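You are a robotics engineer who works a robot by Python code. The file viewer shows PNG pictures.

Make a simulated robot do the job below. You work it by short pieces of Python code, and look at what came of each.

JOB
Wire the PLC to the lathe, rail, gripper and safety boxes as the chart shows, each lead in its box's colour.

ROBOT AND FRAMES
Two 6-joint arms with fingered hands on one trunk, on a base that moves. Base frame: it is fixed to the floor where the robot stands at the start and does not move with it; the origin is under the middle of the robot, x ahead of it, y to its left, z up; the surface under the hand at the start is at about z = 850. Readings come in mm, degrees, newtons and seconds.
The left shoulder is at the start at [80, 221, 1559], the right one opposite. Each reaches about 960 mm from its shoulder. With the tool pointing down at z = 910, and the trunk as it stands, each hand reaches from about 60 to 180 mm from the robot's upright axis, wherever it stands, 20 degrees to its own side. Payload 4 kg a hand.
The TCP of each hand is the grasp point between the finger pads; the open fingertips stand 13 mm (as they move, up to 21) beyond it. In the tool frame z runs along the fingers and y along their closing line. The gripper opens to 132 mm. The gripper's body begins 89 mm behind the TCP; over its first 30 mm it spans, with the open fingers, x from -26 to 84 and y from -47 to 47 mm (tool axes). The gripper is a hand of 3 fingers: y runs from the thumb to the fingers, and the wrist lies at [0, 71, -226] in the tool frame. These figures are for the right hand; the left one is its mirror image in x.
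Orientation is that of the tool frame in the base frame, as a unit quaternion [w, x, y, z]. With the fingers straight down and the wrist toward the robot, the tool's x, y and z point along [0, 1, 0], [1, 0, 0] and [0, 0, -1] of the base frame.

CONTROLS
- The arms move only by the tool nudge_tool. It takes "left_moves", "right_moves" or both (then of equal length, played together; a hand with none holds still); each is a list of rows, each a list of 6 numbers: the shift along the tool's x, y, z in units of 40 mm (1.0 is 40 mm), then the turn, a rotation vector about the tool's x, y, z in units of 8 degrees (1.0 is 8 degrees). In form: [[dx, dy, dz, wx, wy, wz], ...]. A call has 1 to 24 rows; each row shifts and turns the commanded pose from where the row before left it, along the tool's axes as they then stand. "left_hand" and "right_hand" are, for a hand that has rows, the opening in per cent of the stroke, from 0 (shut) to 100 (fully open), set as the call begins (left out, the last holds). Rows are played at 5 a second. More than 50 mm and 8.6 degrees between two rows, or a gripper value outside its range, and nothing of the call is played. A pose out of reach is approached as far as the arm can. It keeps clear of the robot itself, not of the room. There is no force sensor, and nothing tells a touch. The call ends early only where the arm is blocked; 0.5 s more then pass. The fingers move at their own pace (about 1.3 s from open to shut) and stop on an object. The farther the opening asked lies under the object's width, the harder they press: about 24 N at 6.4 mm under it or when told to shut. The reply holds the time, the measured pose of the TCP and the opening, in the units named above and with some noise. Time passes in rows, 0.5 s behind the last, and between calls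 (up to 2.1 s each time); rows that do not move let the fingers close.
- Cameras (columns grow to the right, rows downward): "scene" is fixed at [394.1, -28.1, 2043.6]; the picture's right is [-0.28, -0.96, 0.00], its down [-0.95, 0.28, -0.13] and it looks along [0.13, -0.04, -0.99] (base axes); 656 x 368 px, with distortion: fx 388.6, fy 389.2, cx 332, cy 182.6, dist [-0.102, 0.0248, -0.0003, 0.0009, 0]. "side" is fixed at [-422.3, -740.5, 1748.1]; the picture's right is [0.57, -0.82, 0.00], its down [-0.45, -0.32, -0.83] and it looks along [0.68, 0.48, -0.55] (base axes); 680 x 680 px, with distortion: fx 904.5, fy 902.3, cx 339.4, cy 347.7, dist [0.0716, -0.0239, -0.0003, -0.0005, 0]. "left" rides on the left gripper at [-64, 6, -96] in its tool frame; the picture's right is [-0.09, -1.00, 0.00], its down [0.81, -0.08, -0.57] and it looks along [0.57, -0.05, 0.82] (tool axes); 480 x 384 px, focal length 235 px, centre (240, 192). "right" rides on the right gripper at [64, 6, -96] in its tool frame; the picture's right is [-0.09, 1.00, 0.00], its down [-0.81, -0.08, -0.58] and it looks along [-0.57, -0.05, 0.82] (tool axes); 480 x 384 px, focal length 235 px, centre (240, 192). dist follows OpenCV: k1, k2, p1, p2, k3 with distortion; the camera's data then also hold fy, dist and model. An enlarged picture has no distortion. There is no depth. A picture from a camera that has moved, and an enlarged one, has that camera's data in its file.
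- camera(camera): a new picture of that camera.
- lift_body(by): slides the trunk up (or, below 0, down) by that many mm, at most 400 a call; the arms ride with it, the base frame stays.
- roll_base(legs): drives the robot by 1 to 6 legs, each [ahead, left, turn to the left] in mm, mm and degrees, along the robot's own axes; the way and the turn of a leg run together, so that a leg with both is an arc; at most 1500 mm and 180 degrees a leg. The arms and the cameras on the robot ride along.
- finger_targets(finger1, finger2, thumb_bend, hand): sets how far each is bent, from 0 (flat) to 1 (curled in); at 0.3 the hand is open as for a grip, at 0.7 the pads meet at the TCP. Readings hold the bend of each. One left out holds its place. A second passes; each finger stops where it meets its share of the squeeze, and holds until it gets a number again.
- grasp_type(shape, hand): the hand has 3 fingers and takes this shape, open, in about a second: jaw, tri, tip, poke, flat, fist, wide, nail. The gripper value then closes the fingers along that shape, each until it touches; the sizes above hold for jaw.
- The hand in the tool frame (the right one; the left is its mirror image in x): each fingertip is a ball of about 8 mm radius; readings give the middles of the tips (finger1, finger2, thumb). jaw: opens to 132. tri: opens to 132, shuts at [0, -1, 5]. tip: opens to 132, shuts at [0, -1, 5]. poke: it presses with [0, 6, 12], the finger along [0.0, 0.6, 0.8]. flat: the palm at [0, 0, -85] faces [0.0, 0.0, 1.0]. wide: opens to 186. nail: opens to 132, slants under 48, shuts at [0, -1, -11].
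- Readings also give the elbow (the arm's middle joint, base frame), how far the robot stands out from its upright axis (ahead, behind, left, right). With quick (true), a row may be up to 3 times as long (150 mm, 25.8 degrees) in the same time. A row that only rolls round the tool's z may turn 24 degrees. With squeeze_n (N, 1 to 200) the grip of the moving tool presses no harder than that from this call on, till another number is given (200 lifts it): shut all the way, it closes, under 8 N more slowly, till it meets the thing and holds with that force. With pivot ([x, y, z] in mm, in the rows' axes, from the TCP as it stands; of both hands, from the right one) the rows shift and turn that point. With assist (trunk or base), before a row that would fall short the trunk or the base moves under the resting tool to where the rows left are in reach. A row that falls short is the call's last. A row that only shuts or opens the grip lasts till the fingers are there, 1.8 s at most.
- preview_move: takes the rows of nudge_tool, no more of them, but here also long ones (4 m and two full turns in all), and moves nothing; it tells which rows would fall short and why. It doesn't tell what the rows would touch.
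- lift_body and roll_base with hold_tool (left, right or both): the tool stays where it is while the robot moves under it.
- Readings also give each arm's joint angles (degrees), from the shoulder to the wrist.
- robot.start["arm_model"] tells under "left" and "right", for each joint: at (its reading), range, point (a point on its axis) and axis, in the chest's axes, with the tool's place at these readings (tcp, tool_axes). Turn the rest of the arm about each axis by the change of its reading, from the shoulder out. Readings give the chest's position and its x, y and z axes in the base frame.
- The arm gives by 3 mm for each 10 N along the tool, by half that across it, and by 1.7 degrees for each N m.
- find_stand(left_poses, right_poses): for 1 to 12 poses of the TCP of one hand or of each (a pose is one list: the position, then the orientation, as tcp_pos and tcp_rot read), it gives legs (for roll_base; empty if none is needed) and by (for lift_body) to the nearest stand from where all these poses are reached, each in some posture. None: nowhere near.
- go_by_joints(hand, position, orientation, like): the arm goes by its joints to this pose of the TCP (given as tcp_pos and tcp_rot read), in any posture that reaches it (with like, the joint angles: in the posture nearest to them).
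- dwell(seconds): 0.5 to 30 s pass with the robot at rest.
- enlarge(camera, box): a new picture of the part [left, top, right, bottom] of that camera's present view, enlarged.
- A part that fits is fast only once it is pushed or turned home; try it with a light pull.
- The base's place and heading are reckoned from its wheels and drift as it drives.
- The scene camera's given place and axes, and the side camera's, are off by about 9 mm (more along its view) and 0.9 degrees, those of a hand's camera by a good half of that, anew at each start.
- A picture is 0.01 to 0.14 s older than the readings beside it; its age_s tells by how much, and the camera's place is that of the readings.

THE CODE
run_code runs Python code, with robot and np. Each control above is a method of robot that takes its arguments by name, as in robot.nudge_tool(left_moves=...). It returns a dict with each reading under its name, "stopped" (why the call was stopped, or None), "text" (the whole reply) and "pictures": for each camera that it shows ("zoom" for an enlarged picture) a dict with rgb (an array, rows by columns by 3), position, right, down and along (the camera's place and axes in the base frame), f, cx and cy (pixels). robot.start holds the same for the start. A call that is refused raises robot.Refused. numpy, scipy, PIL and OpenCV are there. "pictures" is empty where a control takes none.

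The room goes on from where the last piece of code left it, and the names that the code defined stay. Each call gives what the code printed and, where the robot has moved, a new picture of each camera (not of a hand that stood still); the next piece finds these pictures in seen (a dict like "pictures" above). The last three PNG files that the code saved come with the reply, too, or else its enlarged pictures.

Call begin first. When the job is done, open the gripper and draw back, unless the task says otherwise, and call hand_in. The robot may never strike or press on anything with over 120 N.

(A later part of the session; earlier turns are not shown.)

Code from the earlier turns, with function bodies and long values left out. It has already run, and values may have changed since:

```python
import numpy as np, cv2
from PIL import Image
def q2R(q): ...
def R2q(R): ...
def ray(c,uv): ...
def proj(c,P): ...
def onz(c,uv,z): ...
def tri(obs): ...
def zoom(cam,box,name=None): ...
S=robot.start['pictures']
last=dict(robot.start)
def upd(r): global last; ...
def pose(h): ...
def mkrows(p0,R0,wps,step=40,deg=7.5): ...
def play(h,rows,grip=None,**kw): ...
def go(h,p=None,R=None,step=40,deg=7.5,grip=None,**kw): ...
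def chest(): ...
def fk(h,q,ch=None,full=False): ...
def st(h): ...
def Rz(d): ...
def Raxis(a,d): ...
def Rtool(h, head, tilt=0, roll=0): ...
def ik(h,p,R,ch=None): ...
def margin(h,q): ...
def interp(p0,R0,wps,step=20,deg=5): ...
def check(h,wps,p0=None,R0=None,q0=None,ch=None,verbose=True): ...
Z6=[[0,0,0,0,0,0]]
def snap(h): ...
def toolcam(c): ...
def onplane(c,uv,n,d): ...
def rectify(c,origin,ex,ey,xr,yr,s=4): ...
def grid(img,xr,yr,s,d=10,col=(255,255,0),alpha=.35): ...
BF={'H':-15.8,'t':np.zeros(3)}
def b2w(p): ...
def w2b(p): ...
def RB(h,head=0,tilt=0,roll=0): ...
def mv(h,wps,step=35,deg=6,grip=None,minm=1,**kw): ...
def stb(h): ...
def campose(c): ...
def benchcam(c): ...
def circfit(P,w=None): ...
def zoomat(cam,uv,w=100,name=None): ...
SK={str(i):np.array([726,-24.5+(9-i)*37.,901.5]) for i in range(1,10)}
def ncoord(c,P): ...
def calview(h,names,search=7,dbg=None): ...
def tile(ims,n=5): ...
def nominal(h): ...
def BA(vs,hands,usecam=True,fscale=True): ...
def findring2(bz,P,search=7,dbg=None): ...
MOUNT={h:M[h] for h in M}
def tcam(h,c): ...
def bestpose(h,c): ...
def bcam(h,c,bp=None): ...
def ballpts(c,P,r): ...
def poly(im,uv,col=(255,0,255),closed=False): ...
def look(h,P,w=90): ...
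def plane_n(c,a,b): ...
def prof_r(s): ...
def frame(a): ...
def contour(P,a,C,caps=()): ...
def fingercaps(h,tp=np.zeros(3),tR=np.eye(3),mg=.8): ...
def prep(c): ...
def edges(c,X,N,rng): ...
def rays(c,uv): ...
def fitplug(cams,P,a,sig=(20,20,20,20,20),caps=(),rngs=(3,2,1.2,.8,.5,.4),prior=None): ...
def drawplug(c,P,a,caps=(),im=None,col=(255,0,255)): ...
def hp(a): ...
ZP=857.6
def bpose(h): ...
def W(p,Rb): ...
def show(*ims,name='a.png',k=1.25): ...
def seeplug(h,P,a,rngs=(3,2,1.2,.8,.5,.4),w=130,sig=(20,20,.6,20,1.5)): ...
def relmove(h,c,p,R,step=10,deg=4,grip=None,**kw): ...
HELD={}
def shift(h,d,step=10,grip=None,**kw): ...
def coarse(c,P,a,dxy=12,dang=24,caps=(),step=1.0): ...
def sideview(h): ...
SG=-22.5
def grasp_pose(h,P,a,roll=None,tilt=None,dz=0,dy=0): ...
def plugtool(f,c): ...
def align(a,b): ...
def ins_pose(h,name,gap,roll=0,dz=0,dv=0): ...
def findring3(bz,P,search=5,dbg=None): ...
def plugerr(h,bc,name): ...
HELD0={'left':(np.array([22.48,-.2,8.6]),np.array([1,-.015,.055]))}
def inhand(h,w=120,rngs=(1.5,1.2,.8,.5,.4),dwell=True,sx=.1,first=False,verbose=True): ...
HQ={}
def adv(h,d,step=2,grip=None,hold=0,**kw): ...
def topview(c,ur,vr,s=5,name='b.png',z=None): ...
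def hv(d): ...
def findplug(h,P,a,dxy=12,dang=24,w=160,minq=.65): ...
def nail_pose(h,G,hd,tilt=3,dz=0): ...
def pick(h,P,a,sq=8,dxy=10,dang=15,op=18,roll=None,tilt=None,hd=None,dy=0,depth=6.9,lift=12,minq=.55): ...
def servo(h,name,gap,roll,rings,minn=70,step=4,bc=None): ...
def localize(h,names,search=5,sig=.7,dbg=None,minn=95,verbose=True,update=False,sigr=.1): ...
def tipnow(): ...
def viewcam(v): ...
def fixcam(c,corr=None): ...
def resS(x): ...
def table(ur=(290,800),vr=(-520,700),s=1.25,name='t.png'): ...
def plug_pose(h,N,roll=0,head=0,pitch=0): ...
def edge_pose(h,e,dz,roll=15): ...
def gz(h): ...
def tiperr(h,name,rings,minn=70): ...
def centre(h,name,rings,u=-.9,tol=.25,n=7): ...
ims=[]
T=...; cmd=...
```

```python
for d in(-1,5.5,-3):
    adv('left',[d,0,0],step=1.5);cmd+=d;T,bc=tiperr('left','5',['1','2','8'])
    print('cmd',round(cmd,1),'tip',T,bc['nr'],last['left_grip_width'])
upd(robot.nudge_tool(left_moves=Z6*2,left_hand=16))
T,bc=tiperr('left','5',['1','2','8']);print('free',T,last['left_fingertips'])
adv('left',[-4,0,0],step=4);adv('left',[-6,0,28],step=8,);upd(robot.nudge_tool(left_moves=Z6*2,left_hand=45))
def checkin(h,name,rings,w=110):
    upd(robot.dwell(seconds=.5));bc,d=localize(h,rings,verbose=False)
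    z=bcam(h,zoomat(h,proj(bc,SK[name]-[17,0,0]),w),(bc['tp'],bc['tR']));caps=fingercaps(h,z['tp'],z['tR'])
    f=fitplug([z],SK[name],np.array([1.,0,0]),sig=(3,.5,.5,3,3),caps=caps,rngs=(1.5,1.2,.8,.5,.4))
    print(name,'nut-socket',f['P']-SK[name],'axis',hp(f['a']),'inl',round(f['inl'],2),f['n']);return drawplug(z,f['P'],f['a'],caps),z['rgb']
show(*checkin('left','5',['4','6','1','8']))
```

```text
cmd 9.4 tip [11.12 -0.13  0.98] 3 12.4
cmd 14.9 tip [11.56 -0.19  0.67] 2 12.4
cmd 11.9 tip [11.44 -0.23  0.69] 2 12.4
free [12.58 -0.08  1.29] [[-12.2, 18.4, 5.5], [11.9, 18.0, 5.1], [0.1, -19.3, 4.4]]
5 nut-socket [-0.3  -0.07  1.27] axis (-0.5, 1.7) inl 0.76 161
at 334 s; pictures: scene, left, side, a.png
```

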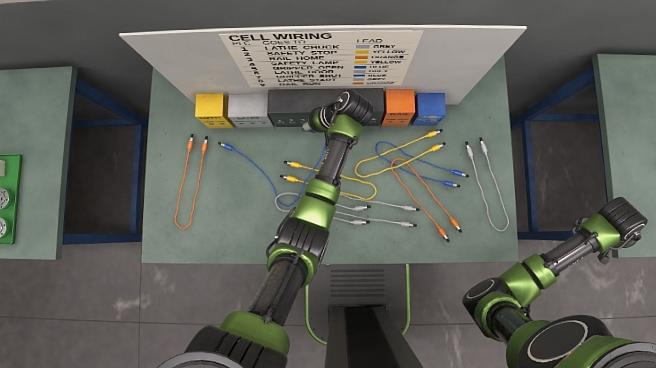

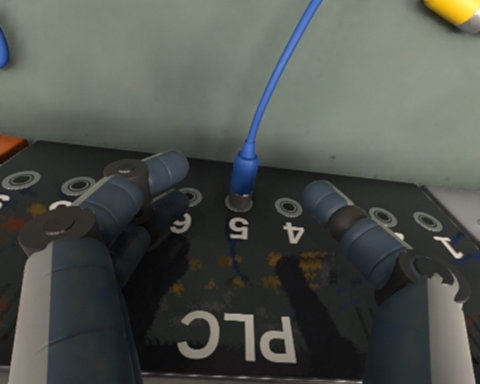

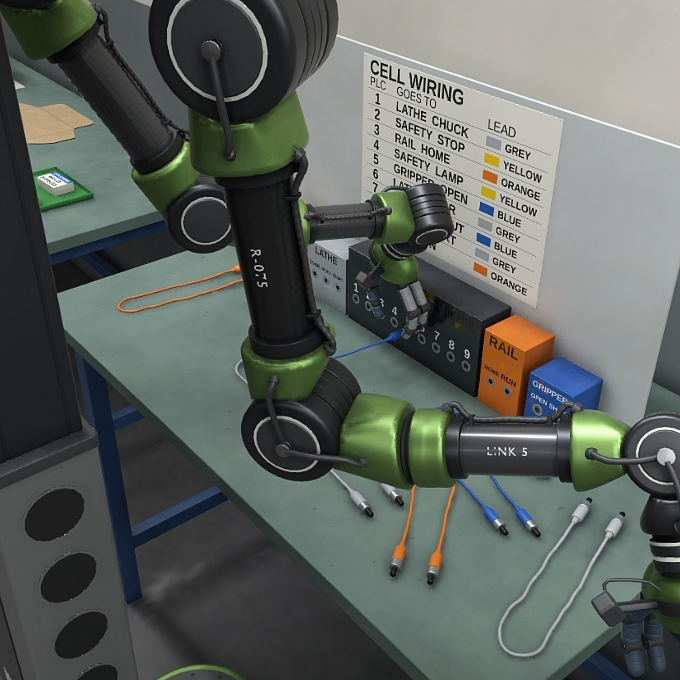

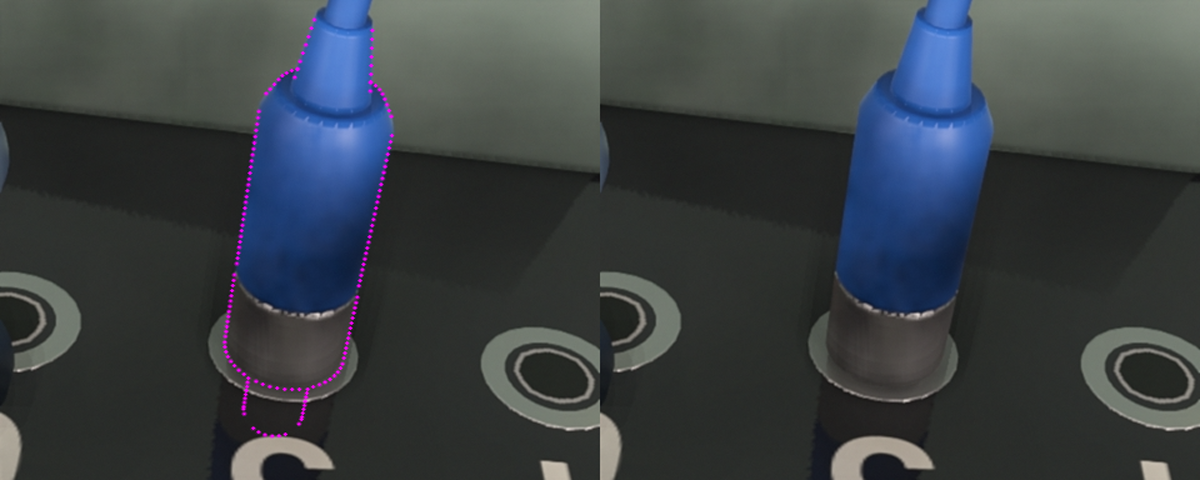

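```python
_contour=contour;TAGS=None
def contour(P,a,C,caps=()):
    X,N,T=_contour(P,a,C,caps)
    if TAGS is not None: k=np.isin(T,TAGS);return X[k],N[k],T[k]
    return X,N,T
FILLED={'5'}
def visrings(h,name,maxn=3):
    p,R=bpose(h);mp,mR,_=MOUNT[h];C=p+R@mp;cR=R@mR;c=dict(position=C,right=cR[:,0],down=cR[:,1],along=cR[:,2],f=235.,cx=240.,cy=192.)
    caps=fingercaps(h,p,R,mg=0)
    for i in range(3):
        A=caps[2*i+1][1];caps.append((A,p+R@np.array([last[h+'_fingertips'][i][0],28 if i<2 else -32,-100.]),12))
    out=[]
    for n in SK:
        if n in FILLED or n==name or (SK[n]-C)@cR[:,2]<20: continue
        uv=proj(c,SK[n])
        if not(22<uv[0]<458 and 20<uv[1]<364) or np.linalg.norm(SK[n]-C)>260: continue
        th=np.linspace(0,2*np.pi,12,endpoint=False);X=SK[n]+9.5*np.c_[0*th,np.cos(th),np.sin(th)];D=C-X;D/=np.linalg.norm(D,axis=1)[:,None];vis=np.ones(12,bool)
        cc=caps+[(SK[m],SK[m]-[45,0,0],7.5) for m in FILLED]
        for A,B,r in cc:
            for k in np.linspace(0,1,9):
                w=A+(B-A)*k-X;tt=np.clip((w*D).sum(1),0,None);vis&=np.linalg.norm(w-D*tt[:,None],axis=1)>r
        if vis.sum()>=9: out.append((-vis.sum()+abs(SK[n][1]-(SK[name][1] if name else p[1]))/100,n))
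    out.sort();o=[n for _,n in out]
    v0=SK[name][1] if name else p[1];L=[n for n in o if SK[n][1]>v0];Rr=[n for n in o if SK[n][1]<=v0];sel=[]
    while len(sel)<maxn-1 and (L or Rr):
        if L: sel.append(L.pop(0))
        if Rr and len(sel)<maxn-1: sel.append(Rr.pop(0))
    return sel+([name] if name and name not in FILLED else [])
def checkin(h,name,w=110):
    global TAGS
    upd(robot.dwell(seconds=.5));bc,d=localize(h,visrings(h,name,4),verbose=False)
    z=bcam(h,zoomat(h,proj(bc,SK[name]-[17,0,0]),w),(bc['tp'],bc['tR']));caps=fingercaps(h,z['tp'],z['tR']);TAGS=(0,1,2)
    try:
        f=fitplug([z],SK[name],np.array([1.,0,0]),sig=(3,.3,.1,.7,3),caps=caps,rngs=(1.5,1.2,.8,.5,.4));im=drawplug(z,f['P'],f['a'],caps)
    finally: TAGS=None
    print(name,'CHECK nut-socket',f['P']-SK[name],'axis',hp(f['a']),'inl',round(f['inl'],2),f['n'],'rings',bc.get('nr'));return im,z['rgb']
def slipx(h):
    global TAGS
    P,a=HELD[h];p,R,_=MOUNT[h];tc=dict(position=p,right=R[:,0],down=R[:,1],along=R[:,2],f=235.,cx=240.,cy=192.)
    z=tcam(h,zoomat(h,proj(tc,P-17*a),120));Fz=np.diag([1,-1,-1.]);zz=dict(z)
    for k in('position','right','down','along'): zz[k]=Fz@z[k]
    TAGS=(0,1)
    try: f=fitplug([zz],Fz@P,Fz@a,sig=(3,1,.08,.3,3),caps=[(Fz@A,Fz@B,r) for A,B,r in fingercaps(h)],rngs=(2,1.2,.8,.5,.4))
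    finally: TAGS=None
    return float((Fz@f['P']-P)@a),f['inl']
def basev(): return w2b(last['chest position'])
def chest_at(u,v,z=None):
    c,C=chest();return np.r_[b2w([u,v,0])[:2],c[2] if z is None else z],Rz(BF['H'])
def posemargin(h,p,R,ch):
    s=[q for q in ik(h,*W(p,R),ch) if q[5]<0]
    if not s: return -99
    q=s[0];return min(margin(h,q)[0],q[3]-22,-q[5]-15)
def best_base(h,poses,us=(120,),vs=np.arange(-450,701,25),z=None):
    out=[]
    for u in us:
        m=[min(posemargin(h,p,R,chest_at(u,v,z)) for p,R in poses) for v in vs];m=np.array(m);ok=vs[m>4]
        print(' u',u,'best v',vs[m.argmax()],'margin',round(m.max(),1),'ok',(ok.min(),ok.max()) if len(ok) else None)
def rebase(v,u=120):
    c=basev();Cx=chest()[1];hd=np.degrees(np.arctan2(Cx[1,0],Cx[0,0]));d=Rz(-hd)@(b2w([u,v,0])-b2w([c[0],c[1],0]))
    r=upd(robot.roll_base(legs=[[float(d[0]),float(d[1]),float(BF['H']-hd) if abs(BF['H']-hd)>.6 else 0.]]));print('base',basev(),last['robot x, y, heading'])
def park(h,via=True):
    p,R=bpose(h);b=basev();s=1 if h=='left' else -1;wp=[]
    if p[2]<985: wp.append(W([min(p[0],660),p[1],990],Rtool(h,0,3)))
    wp+=[W([b[0]+400,b[1]+s*430,1000],Rtool(h,s*10)),W([b[0]+270,b[1]+s*600,1000],Rtool(h,s*25))]
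    mv(h,wp,step=40,deg=7,grip=25)
im=checkin('left','5')
park('left');table();show(*im)
```

```text
5 CHECK nut-socket [0.03 0.06 0.38] axis (-0.4, 1.0) inl 0.91 137 rings 2
at 339 s; pictures: scene, left, side, t.png, a.png
```

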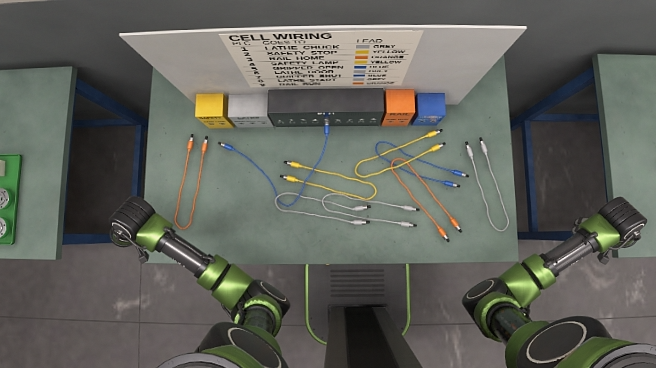

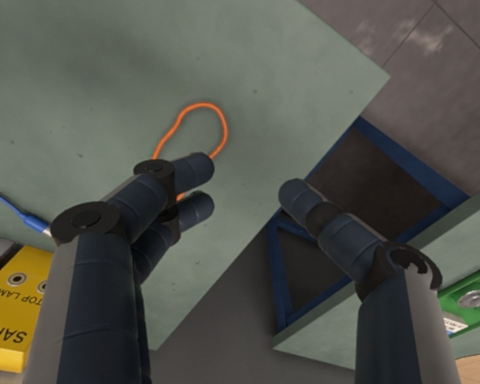

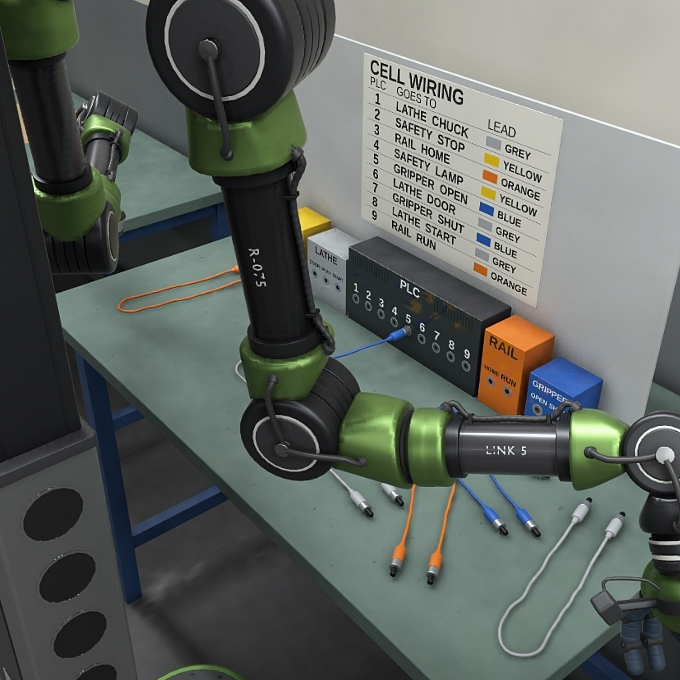

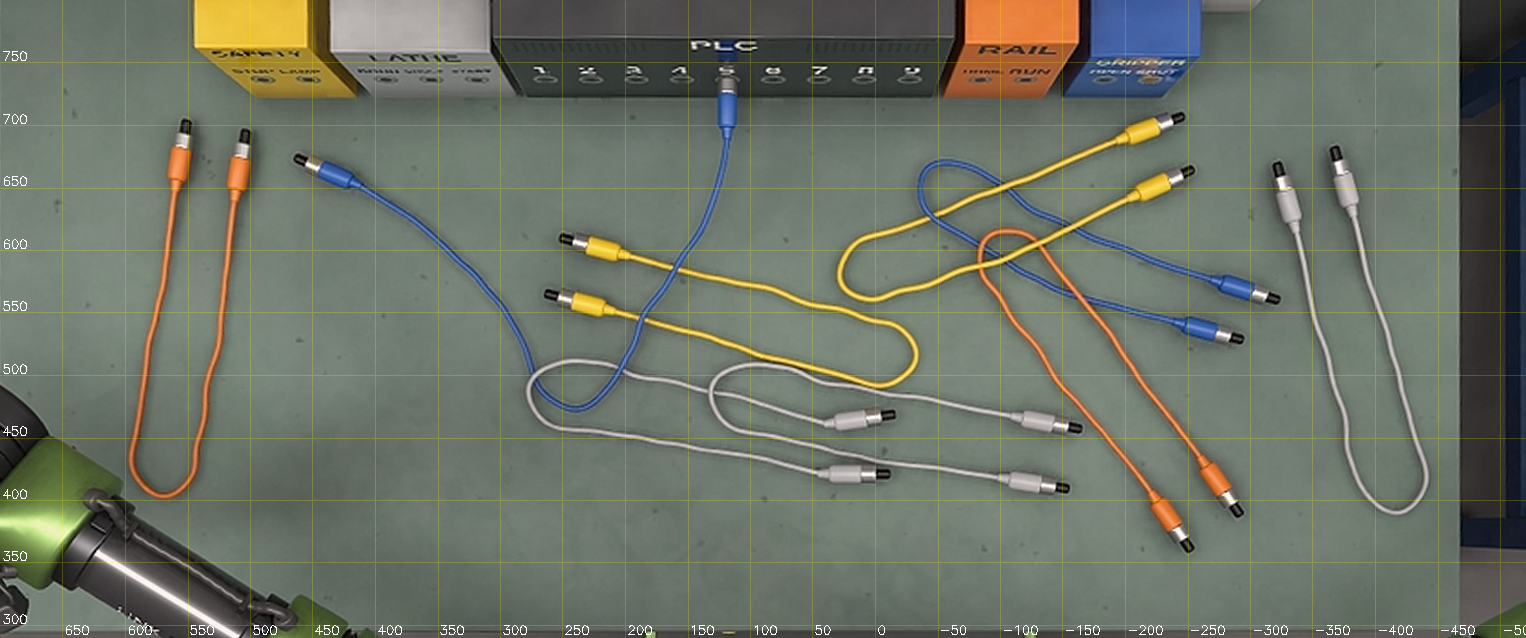

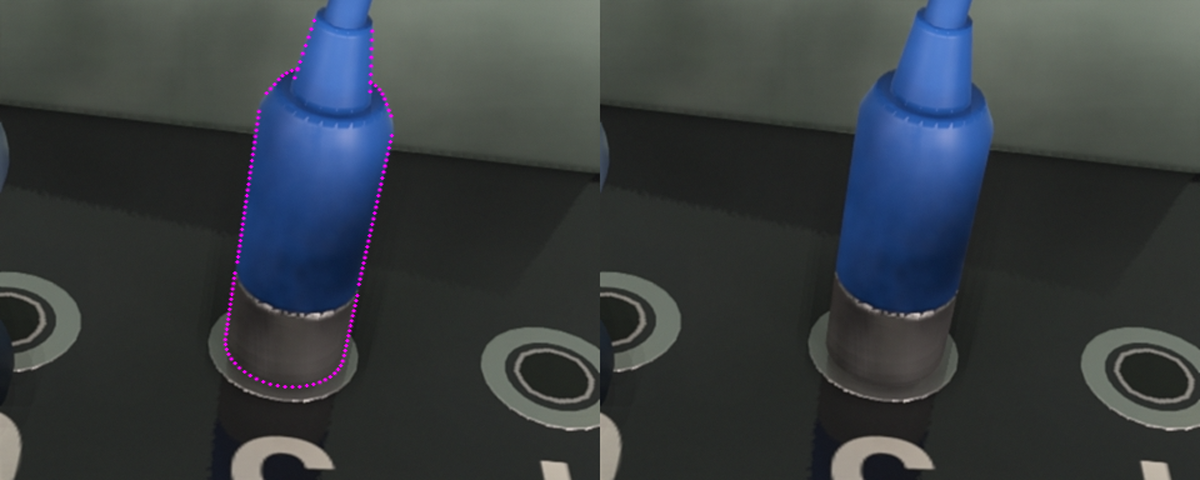

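```python
def Hs(h): return 1 if h=='left' else -1
def turnpath(h,p0,hd0,p1,hd1,tilt=3,n=None):
    n=n or max(1,int(np.ceil(abs(hd1-hd0)/45)));return [W(np.array(p0)+(np.array(p1)-np.array(p0))*i/n,Rtool(h,hd0+(hd1-hd0)*i/n,tilt)) for i in range(1,n+1)]
def head(h):
    p,R=bpose(h);n=R[:,0]*Hs(h);d=np.degrees(np.arctan2(n[1],n[0]));c=90*Hs(h);return (d-c+180)%360-180+c
def hover(h,P,hd,z=915,zt=970,grip=25,back=10):
    G=np.array([P[0],P[1],0])+(SG-back)*hv(hd);p,R=bpose(h);h0=head(h);wp=[]
    if p[2]<zt-15: p=np.array([min(p[0],670),p[1],zt]);wp.append(W(p,Rtool(h,h0,3)))
    wp+=turnpath(h,p,h0,[min(G[0],665),G[1],zt],hd)+[W([min(G[0],680),G[1],z],Rtool(h,hd,3))]
    mv(h,wp,step=40,deg=7,grip=grip)
hover('left',[668,450],50)
pick('left',[668,450],hv(67),sq=6,hd=52,op=20,lift=15)
```

```text
plug [668.73 453.35 857.8 ] (66.4, 0.2) coarse 0.83 inl 0.99 167
plug [668.18 453.09 858.01] (66.3, -0.1) coarse 0.83 inl 0.96 161
plug [668.42 452.52 858.17] (66.2, -0.3) coarse 0.79 inl 0.96 163
 in tool [21.88 -6.65  8.13] [ 0.   -1.07  7.07] err [ 0.07 -0.82  0.17]
held: nut [22.43 -1.82  7.18] tip [34.4  -2.34  7.74] yaw -2.5 pitch 2.7 inl 0.86 101 w 10.8
[[-11.9, 10.8, 4.5], [12.0, 11.3, 5.0], [-0.1, -15.4, 4.1]]
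at 349 s; pictures: scene, left, side, a.png
```

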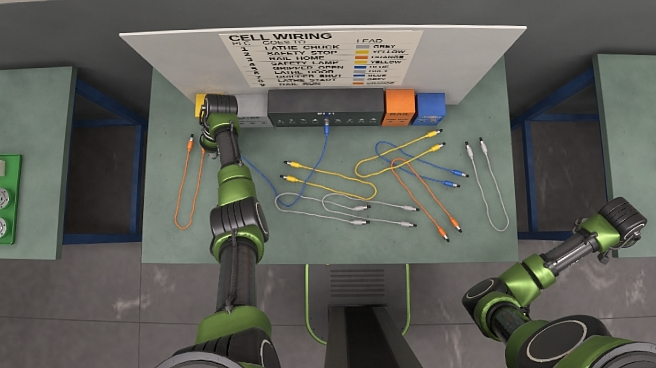

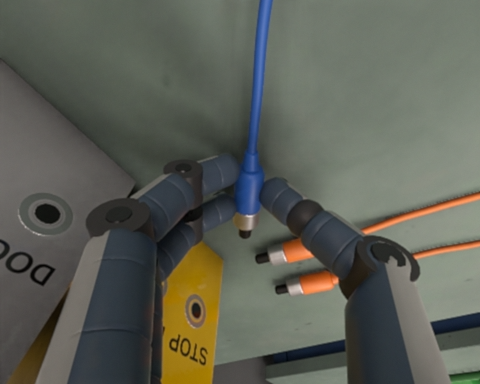

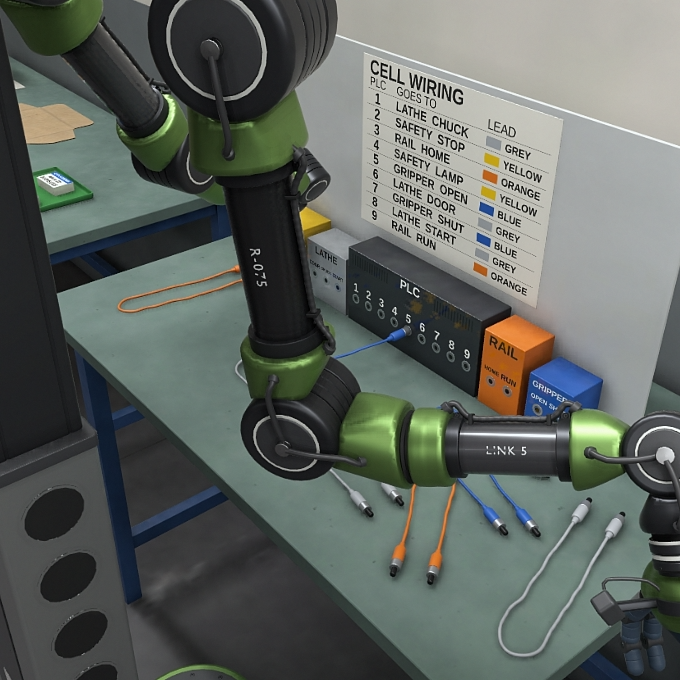

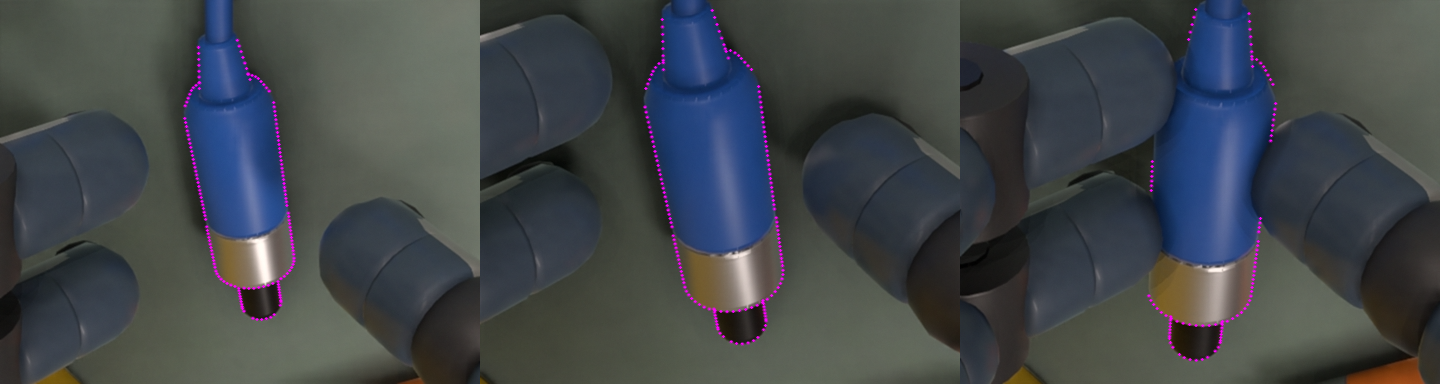

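```python
def putdown(h,N,hd,z=940,via=()):
    p,R=bpose(h);h0=head(h);tp,tR=plug_pose(h,[N[0],N[1],ZP+.5],0,hd);p1=np.array([min(p[0],660),p[1],max(z,p[2])]);wp=[W(p1,Rtool(h,h0,3))]
    for q,hq in via: wp+=turnpath(h,p1,h0,q,hq);p1,h0=np.array(q),hq
    wp+=turnpath(h,p1,h0,[tp[0],tp[1],z],hd)+[W(tp+[0,0,10],tR)]
    mv(h,wp,step=22,deg=5);mv(h,[W(tp,tR)],step=5)
    upd(robot.nudge_tool(**{h+'_moves':Z6*6,h+'_hand':20}));adv(h,[0,0,50],step=12)
putdown('left',[425,465],70,z=900)
park('left');table()
for h,p,hd in [('right',[652,-222,864],-50),('right',[700,439,908],0),('right',[733,420,992],0),('right',[733,275,1012],0),('right',[700,151,908],0)]:
    print(h,p,end='');best_base(h,[(p,Rtool(h,hd,3))])
```

```text
right [652, -222, 864] u 120 best v 150 margin 20.1 ok (np.int64(-125), np.int64(225))
right [700, 439, 908] u 120 best v 700 margin 31.2 ok (np.int64(450), np.int64(700))
right [733, 420, 992] u 120 best v 700 margin 23.3 ok (np.int64(375), np.int64(700))
right [733, 275, 1012] u 120 best v 700 margin 31.7 ok (np.int64(225), np.int64(700))
right [700, 151, 908] u 120 best v 525 margin 38.6 ok (np.int64(150), np.int64(700))
at 362 s; pictures: scene, left, side, t.png
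```

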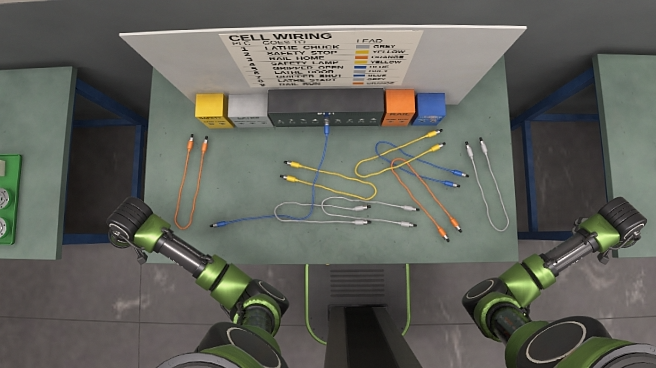

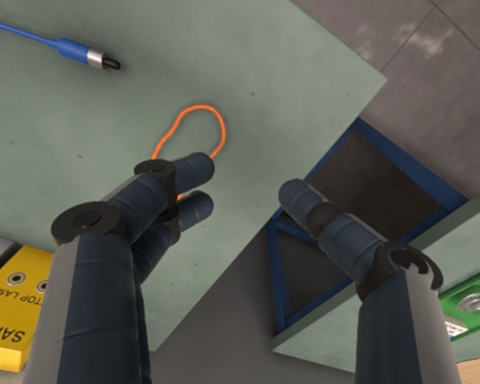

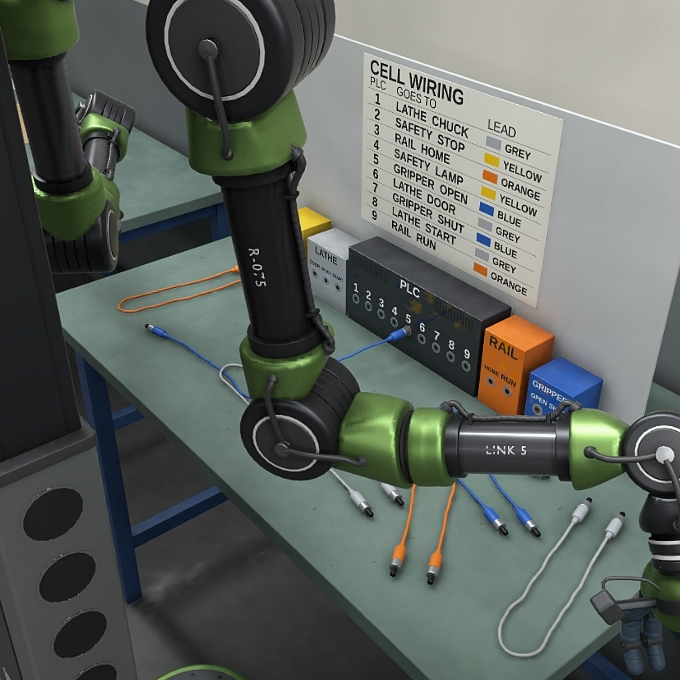

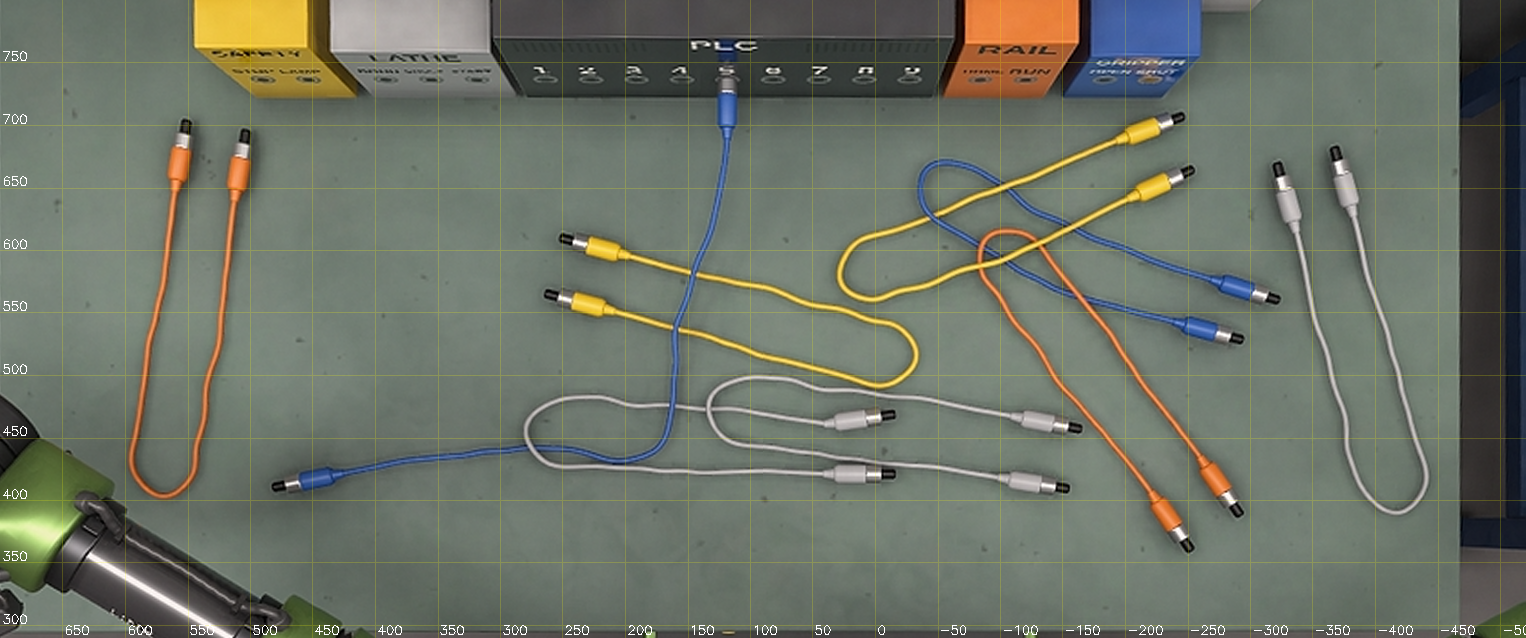

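```python
cs=fixcam(S['side'])
for uv in[(122,600),(131,603),(141,597)]: print(onz(cs,uv,0))
print(onz(cs,(36,300),850),onz(cs,(497,679),850))
for z in(1559,1450,1350):
    print('z',z)
    for h,p,hd in [('right',[700,439,908],0),('right',[733,420,992],0),('right',[700,379,908],0),('right',[700,151,908],0),('left',[700,-174,908],0),('right',[420,0,864],-90),('left',[415,445,864],100)]:
        print(h,p,end='');best_base(h,[(p,Rtool(h,hd,3))],z=z)
zoom('side',[20,330,260,680],'a.png');
```

```text
[346.16 688.75   0.  ]
[358.54 666.37   0.  ]
[386.27 667.5    0.  ]
[305.21 728.37 850.  ] [ 357.84 -425.7   850.  ]
z 1559
right [700, 439, 908] u 120 best v 700 margin 31.2 ok (np.int64(450), np.int64(700))
right [733, 420, 992] u 120 best v 700 margin 23.3 ok (np.int64(375), np.int64(700))
right [700, 379, 908] u 120 best v 700 margin 35.7 ok (np.int64(400), np.int64(700))
right [700, 151, 908] u 120 best v 525 margin 38.6 ok (np.int64(150), np.int64(700))
left [700, -174, 908] u 120 best v -450 margin 32.3 ok (np.int64(-450), np.int64(-175))
right [420, 0, 864] u 120 best v 650 margin 21.0 ok (np.int64(-200), np.int64(675))
left [415, 445, 864] u 120 best v 625 margin 20.8 ok (np.int64(-225), np.int64(675))
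z 1450
right [700, 439, 908] u 120 best v 700 margin 16.7 ok (np.int64(325), np.int64(700))
right [733, 420, 992] u 120 best v 700 margin 10.2 ok (np.int64(300), np.int64(700))
right [700, 379, 908] u 120 best v 700 margin 21.1 ok (np.int64(275), np.int64(700))
right [700, 151, 908] u 120 best v 700 margin 40.1 ok (np.int64(50), np.int64(700))
left [700, -174, 908] u 120 best v -450 margin 17.7 ok (np.int64(-450), np.int64(-75))
right [420, 0, 864] u 120 best v -300 margin 11.6 ok (np.int64(-300), np.int64(700))
left [415, 445, 864] u 120 best v -300 margin 11.8 ok (np.int64(-300), np.int64(700))
z 1350
right [700, 439, 908] u 120 best v 700 margin 5.1 ok (np.int64(700), np.int64(700))
right [733, 420, 992] u 120 best v 700 margin -0.1 ok None
right [700, 379, 908] u 120 best v 700 margin 9.3 ok (np.int64(625), np.int64(700))
right [700, 151, 908] u 120 best v 700 margin 27.2 ok (np.int64(400), np.int64(700))
left [700, -174, 908] u 120 best v -450 margin 6.1 ok (np.int64(-450), np.int64(-425))
right [420, 0, 864] u 120 best v -350 margin 7.8 ok (np.int64(-350), np.int64(-350))
left [415, 445, 864] u 120 best v -350 margin 4.1 ok (np.int64(-350), np.int64(-350))
at 362 s; pictures: a.png
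```

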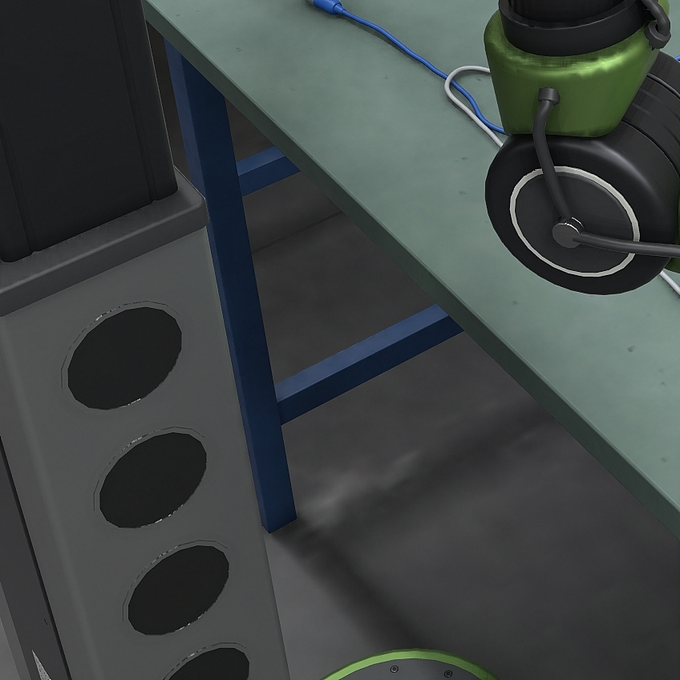

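```python
UB=50
def parkpose(h):
    b=basev();s=Hs(h);return [b[0]+290,b[1]+s*590,b[2]-470],Rtool(h,s*20,10)
def park(h):
    p,R=bpose(h);b=basev();s=Hs(h);h0=head(h);wp=[];pp,pR=parkpose(h);zt=max(975,min(pp[2],1000))
    if p[2]<zt-15 or p[0]>670: p=np.array([min(p[0],660),p[1],max(zt,p[2])]);wp.append(W(p,Rtool(h,h0,3)))
    q=[b[0]+450,b[1]+s*max(400,min(560,s*(p[1]-b[1]))),max(zt,pp[2]-20)]
    wp+=turnpath(h,p,h0,q,s*5)+[W(pp,pR)]
    mv(h,wp,step=40,deg=7,grip=25)
def trunk(z,hold=None):
    d=float(z-basev()[2])
    if abs(d)>3: upd(robot.lift_body(by=d,**({'hold_tool':hold} if hold else {})))
def rebase(v,u=None):
    u=UB if u is None else u
    c=basev();Cx=chest()[1];hd=np.degrees(np.arctan2(Cx[1,0],Cx[0,0]));d=Rz(-hd)@(b2w([u,v,0])-b2w([c[0],c[1],0]))
    r=upd(robot.roll_base(legs=[[float(d[0]),float(d[1]),float(BF['H']-hd) if abs(BF['H']-hd)>.8 else 0.]]));print('base',basev(),last['robot x, y, heading']);BF['moved']=True
def best_base(h,poses,zs=(1560,1500,1450,1400),u=None,vs=np.arange(-500,751,25),need=8):
    for z in zs:
        m=np.array([min(posemargin(h,p,R,chest_at(UB if u is None else u,v,z)) for p,R in poses) for v in vs]);ok=vs[m>need]
        runs=[(int(r[0]),int(r[-1])) for r in np.split(ok,np.where(np.diff(ok)>25)[0]+1) if len(r)]
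        print('  z',z,'best v',vs[m.argmax()],'margin',round(m.max(),1),'ok',runs)
for h in('left','right'): mv(h,[W(*parkpose(h))])
best_base('right',[([652,-222,864],Rtool('right',-50,3)),([640,-215,915],Rtool('right',-50,3))])
best_base('right',[([700,439,908],Rtool('right',0,3)),([733,420,992],Rtool('right',0,3,13))])
```

```text
z 1560 best v -500 margin -99 ok []
  z 1500 best v 150 margin 5.4 ok []
  z 1450 best v 275 margin 6.5 ok []
  z 1400 best v 325 margin 7.2 ok []
  z 1560 best v 725 margin 12.5 ok [(650, 750)]
  z 1500 best v 750 margin 25.5 ok [(500, 750)]
  z 1450 best v 750 margin 18.5 ok [(450, 750)]
  z 1400 best v 750 margin 12.2 ok [(675, 750)]
at 365 s; pictures: scene, right, left, side
```

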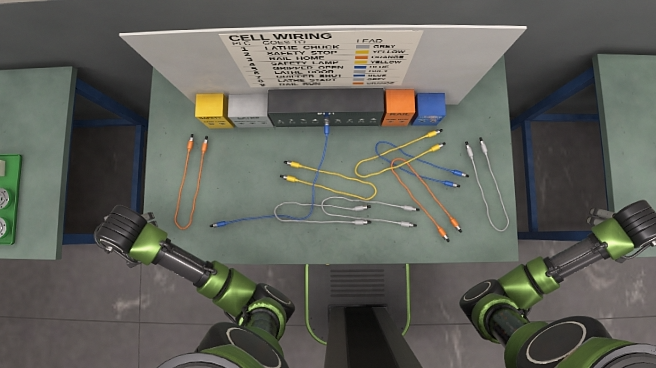

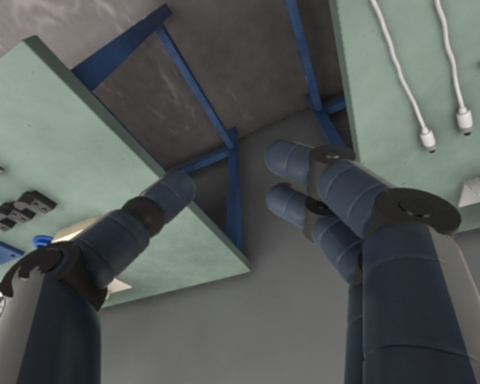

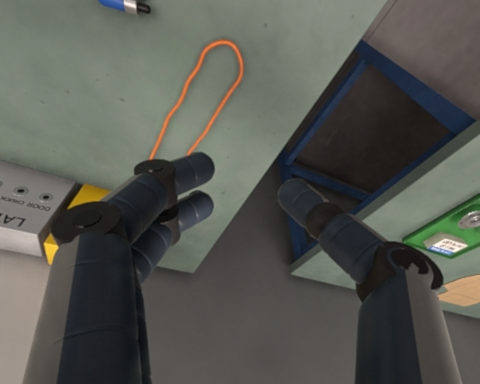

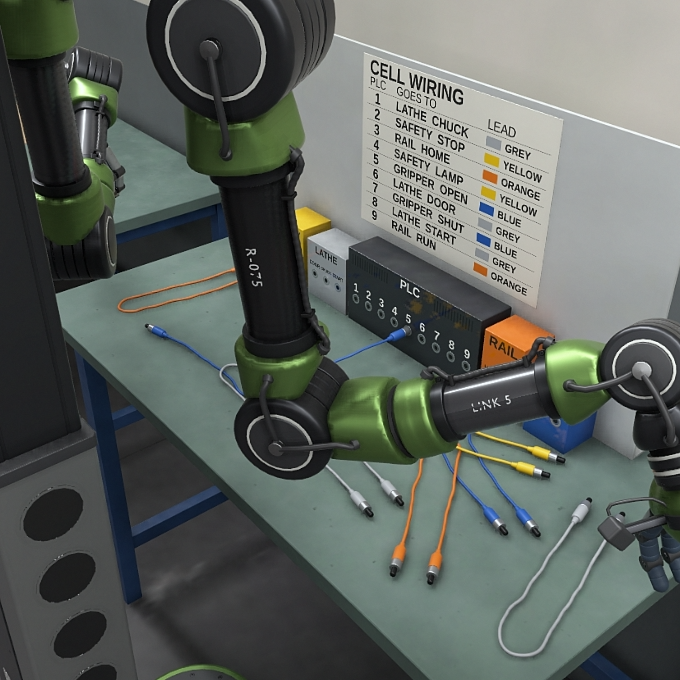

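```python
hover('right',[662,-243],-45,zt=950)
pick('right',[662,-243],hv(-67),sq=6,hd=-50,op=20,lift=15)
stb('right')
```

```text
right worst margin (-4.0, 5, array([ 540.5 , -399.08,  956.04])) jump 4.4 end q [  -6.63   18.17    0.     65.44  -27.8  -113.25  -41.35]
Traceback (most recent call last):
  File "code64", line 2, in <module>
    hover('right',[662,-243],-45,zt=950)
    ~~~~~^^^^^^^^^^^^^^^^^^^^^^^^^^^^^^^
  File "code60", line 11, in hover
    mv(h,wp,step=40,deg=7,grip=grip)
    ~~^^^^^^^^^^^^^^^^^^^^^^^^^^^^^^
  File "code11", line 8, in mv
    if m<minm: check(h,wps);raise Exception('margin')
                            ^^^^^^^^^^^^^^^^^^^^^^^^^
Exception: margin
at 365 s; pictures: none, as the robot has not moved
```

```python
def hover(h,P,hd,z=912,zt=960,grip=25,back=10):
    G=np.array([P[0],P[1],0])+(SG-back)*hv(hd);p0,R=bpose(h);h0=head(h);best=(-999,)
    for fr in(1,.75,.5,.25,0):
        for zt_,z_ in((zt,z),(zt-25,z-12)):
            wp=[];p=p0
            if p[2]<zt_-15: p=np.array([min(p[0],670),p[1],zt_]);wp.append(W(p,Rtool(h,h0,3)))
            hm=h0+(hd-h0)*fr;q=[min(G[0],660),G[1],zt_]
            wp+=turnpath(h,p,h0,q,hm)+turnpath(h,q,hm,[min(G[0],680),G[1],z_],hd)
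            m,_=check(h,wp,verbose=False)
            if m>best[0]: best=(m,wp)
            if m>4: break
        if m>4: break
    mv(h,best[1],step=40,deg=7,grip=grip)
hover('right',[662,-243],-45)
pick('right',[662,-243],hv(-67),sq=6,hd=-50,op=20,lift=15)
stb('right')
```

```text
plug [ 659.63 -243.98  858.15] (-65.4, -0.8) coarse 0.83 inl 0.98 167
plug [ 659.63 -243.6   857.86] (-65.4, -0.8) coarse 0.89 inl 0.97 165
plug [ 658.76 -242.74  858.28] (-65.4, -0.6) coarse 0.78 inl 0.9 163
 in tool [-21.39  -6.78   8.37] [ 0.   -0.85  7.17] err [ 0.27 -0.48  0.26]
held: nut [-21.56   0.78   7.51] tip [-33.5   0.9   8.7] yaw 0.6 pitch 5.7 inl 0.41 107 w 8.5
[[12.6, 12.6, 5.8], [-11.6, 9.6, 5.3], [-0.8, -15.1, 4.1]]
right bench [ 648.77 -223.09  880.  ] x [-0.64  0.77 -0.05] z [ 0.05 -0.02 -1.  ] q [-5.3, 20.8, 0.0, 56.3, -23.8, -107.4, -34.4] w 8.5
at 375 s; pictures: scene, right, side, a.png
```

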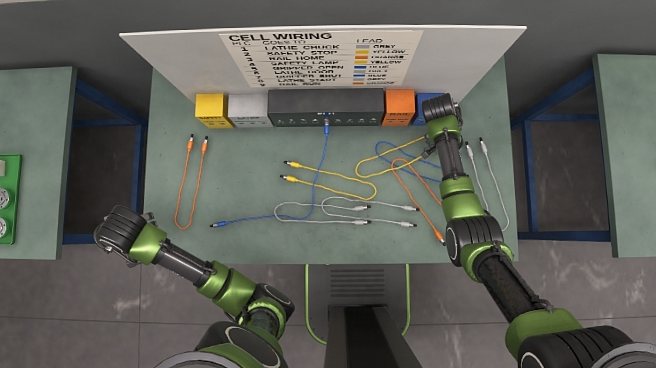

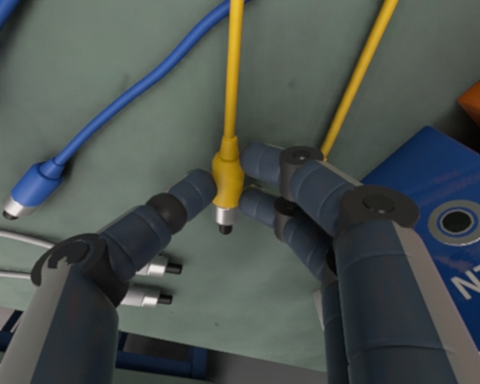

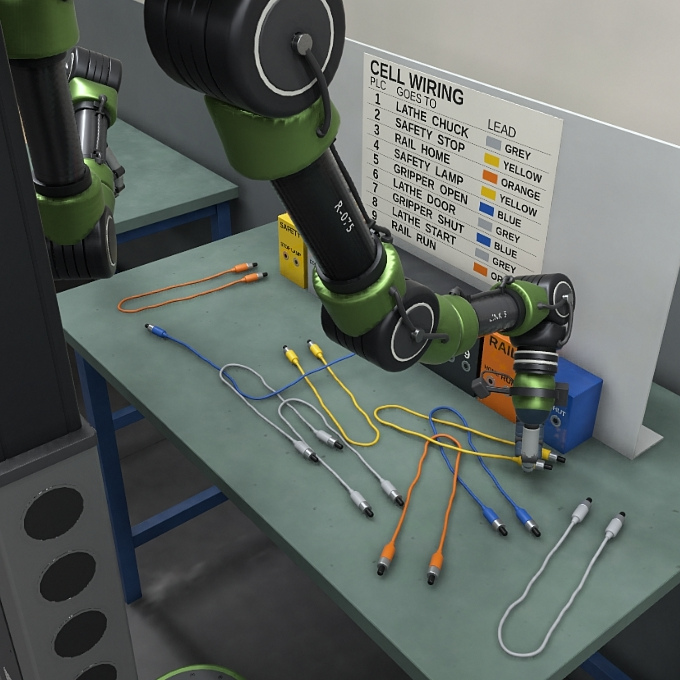

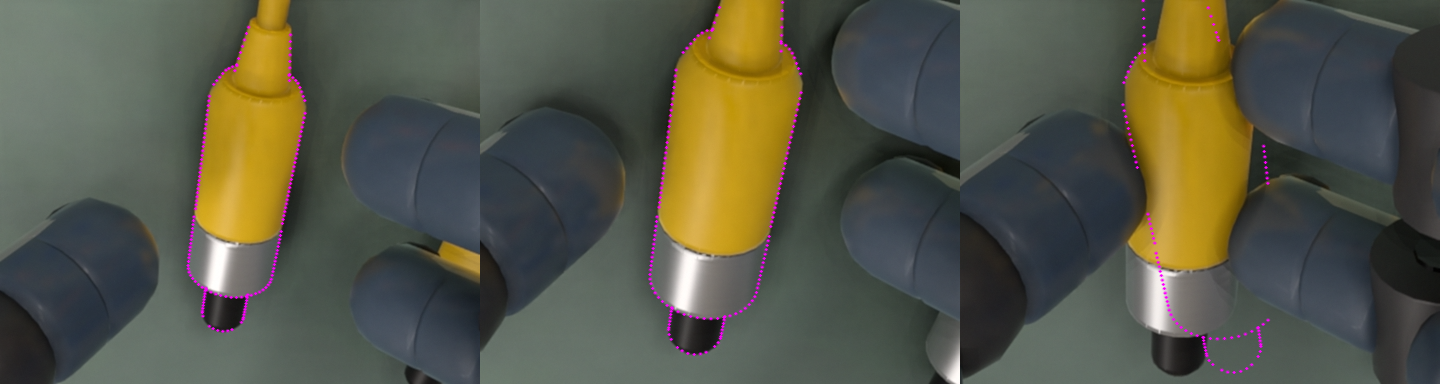

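```python
def coarse_held(h,dx=2):
    P,a=HELD[h];p,R,_=MOUNT[h];tc=dict(position=p,right=R[:,0],down=R[:,1],along=R[:,2],f=235.,cx=240.,cy=192.)
    z=tcam(h,zoomat(h,proj(tc,P-17*a),135));Fz=np.diag([1,-1,-1.]);zz=dict(z)
    for k in('position','right','down','along'): zz[k]=Fz@z[k]
    im=cv2.GaussianBlur(prep(zz),(0,0),2.5);gx=cv2.Sobel(im,cv2.CV_32F,1,0)/8;gy=cv2.Sobel(im,cv2.CV_32F,0,1)/8
    A=(gx*gx).sum(2);B=(gy*gy).sum(2);C=(gx*gy).sum(2);m=A+B+1.5;C2=((A-B)/m).astype(np.float32);S2=(2*C/m).astype(np.float32)
    caps=[(Fz@A_,Fz@B_,r) for A_,B_,r in fingercaps(h)];Mx=np.array([zz['right'],zz['down'],zz['along']]);best=(-9,)
    a0=Fz@np.array([a[0],0,a[2]]);a0/=np.linalg.norm(a0);G=Fz@(P-21*a);G[1]=0
    D=np.array([[x,y,0] for x in np.arange(-dx,dx+.01,.5) for y in np.arange(-5,5.01,.4)])
    for an in np.arange(-20,20.1,1.5):
        aa=Rz(an)@a0;PP=G+21*aa;X,N,T=contour(PP,aa,zz['position'],caps);n2=proj(zz,X+N*.1)-proj(zz,X);th=2*np.arctan2(n2[:,1],n2[:,0])
        Q=(X[None]+D[:,None]-zz['position'])@Mx.T;u=(zz['f']*Q[...,0]/Q[...,2]+zz['cx']).astype(np.float32);v=(zz['f']*Q[...,1]/Q[...,2]+zz['cy']).astype(np.float32)
        sc=(cv2.remap(C2,u,v,1)*np.cos(th)+cv2.remap(S2,u,v,1)*np.sin(th)).mean(1);i=sc.argmax()
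        if sc[i]>best[0]: best=(float(sc[i]),Fz@(PP+D[i]),Fz@aa)
    HELD[h]=(best[1],best[2]);return best[0]
_inhand=inhand
def inhand(h,**kw):
    old=HELD[h];old0=HELD0.get(h);im=_inhand(h,**kw)
    if HQ[h]<.68 and last[h+'_grip_width']>5:
        HELD[h]=old;print('  coarse',round(coarse_held(h),2));kw.update(first=True,dwell=False,sx=.4,rngs=(1.2,.8,.5,.4));im=_inhand(h,**kw)
    return im
HELD['right']=(np.array([-22.,0,8.3]),np.array([-.998,0,.055]))
show(inhand('right',first=True,dwell=False))
```

```text
held: nut [-22.02   0.71   7.86] tip [-33.97   0.86   8.94] yaw 0.7 pitch 5.1 inl 0.39 105 w 8.5
  coarse 0.8
held: nut [-22.41  -5.24   8.87] tip [-34.23  -7.26   9.39] yaw -9.7 pitch 2.5 inl 0.91 100 w 8.5
at 375 s; pictures: a.png
```

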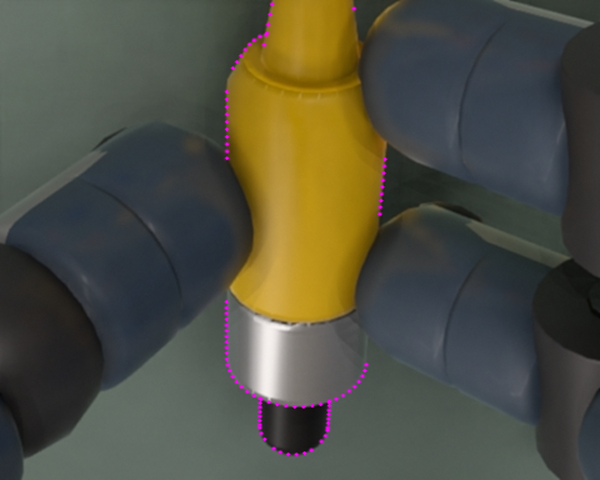

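```python
def setdown(h,N,hd):
    tp,tR=plug_pose(h,[N[0],N[1],ZP+.5],0,hd)
    mv(h,[W(tp+[0,0,8],tR)],step=10,deg=4);mv(h,[W(tp,tR)],step=5)
    upd(robot.nudge_tool(**{h+'_moves':Z6*8,h+'_hand':20}));adv(h,[0,0,24],step=12)
setdown('right',[638,-243],-60)
pick('right',[638,-243],hv(-60),sq=6,op=19,lift=15,dxy=16)
stb('right')
```

```text
plug [ 638.36 -244.25  858.01] (-64.1, -0.9) coarse 0.84 inl 0.98 167
plug [ 638.92 -244.73  857.88] (-64.2, -0.7) coarse 0.89 inl 0.98 161
plug [ 639.62 -244.59  857.84] (-64.2, -0.7) coarse 0.82 inl 0.91 163
 in tool [-22.44  -0.5    8.42] [ 0.   -0.45  6.96] err [ 0.03 -0.18  0.32]
held: nut [-22.22   0.68   8.99] tip [-34.18   1.06   9.86] yaw 1.8 pitch 4.2 inl 0.89 107 w 11.3
[[11.5, 13.0, 5.1], [-12.1, 13.8, 5.5], [-0.5, -14.0, 3.6]]
right bench [ 630.51 -222.87  879.6 ] x [-0.43  0.9  -0.05] z [ 0.04 -0.04 -1.  ] q [-4.0, 18.9, 0.0, 59.1, -17.0, -112.9, -22.2] w 11.3
at 388 s; pictures: scene, right, side, a.png
```

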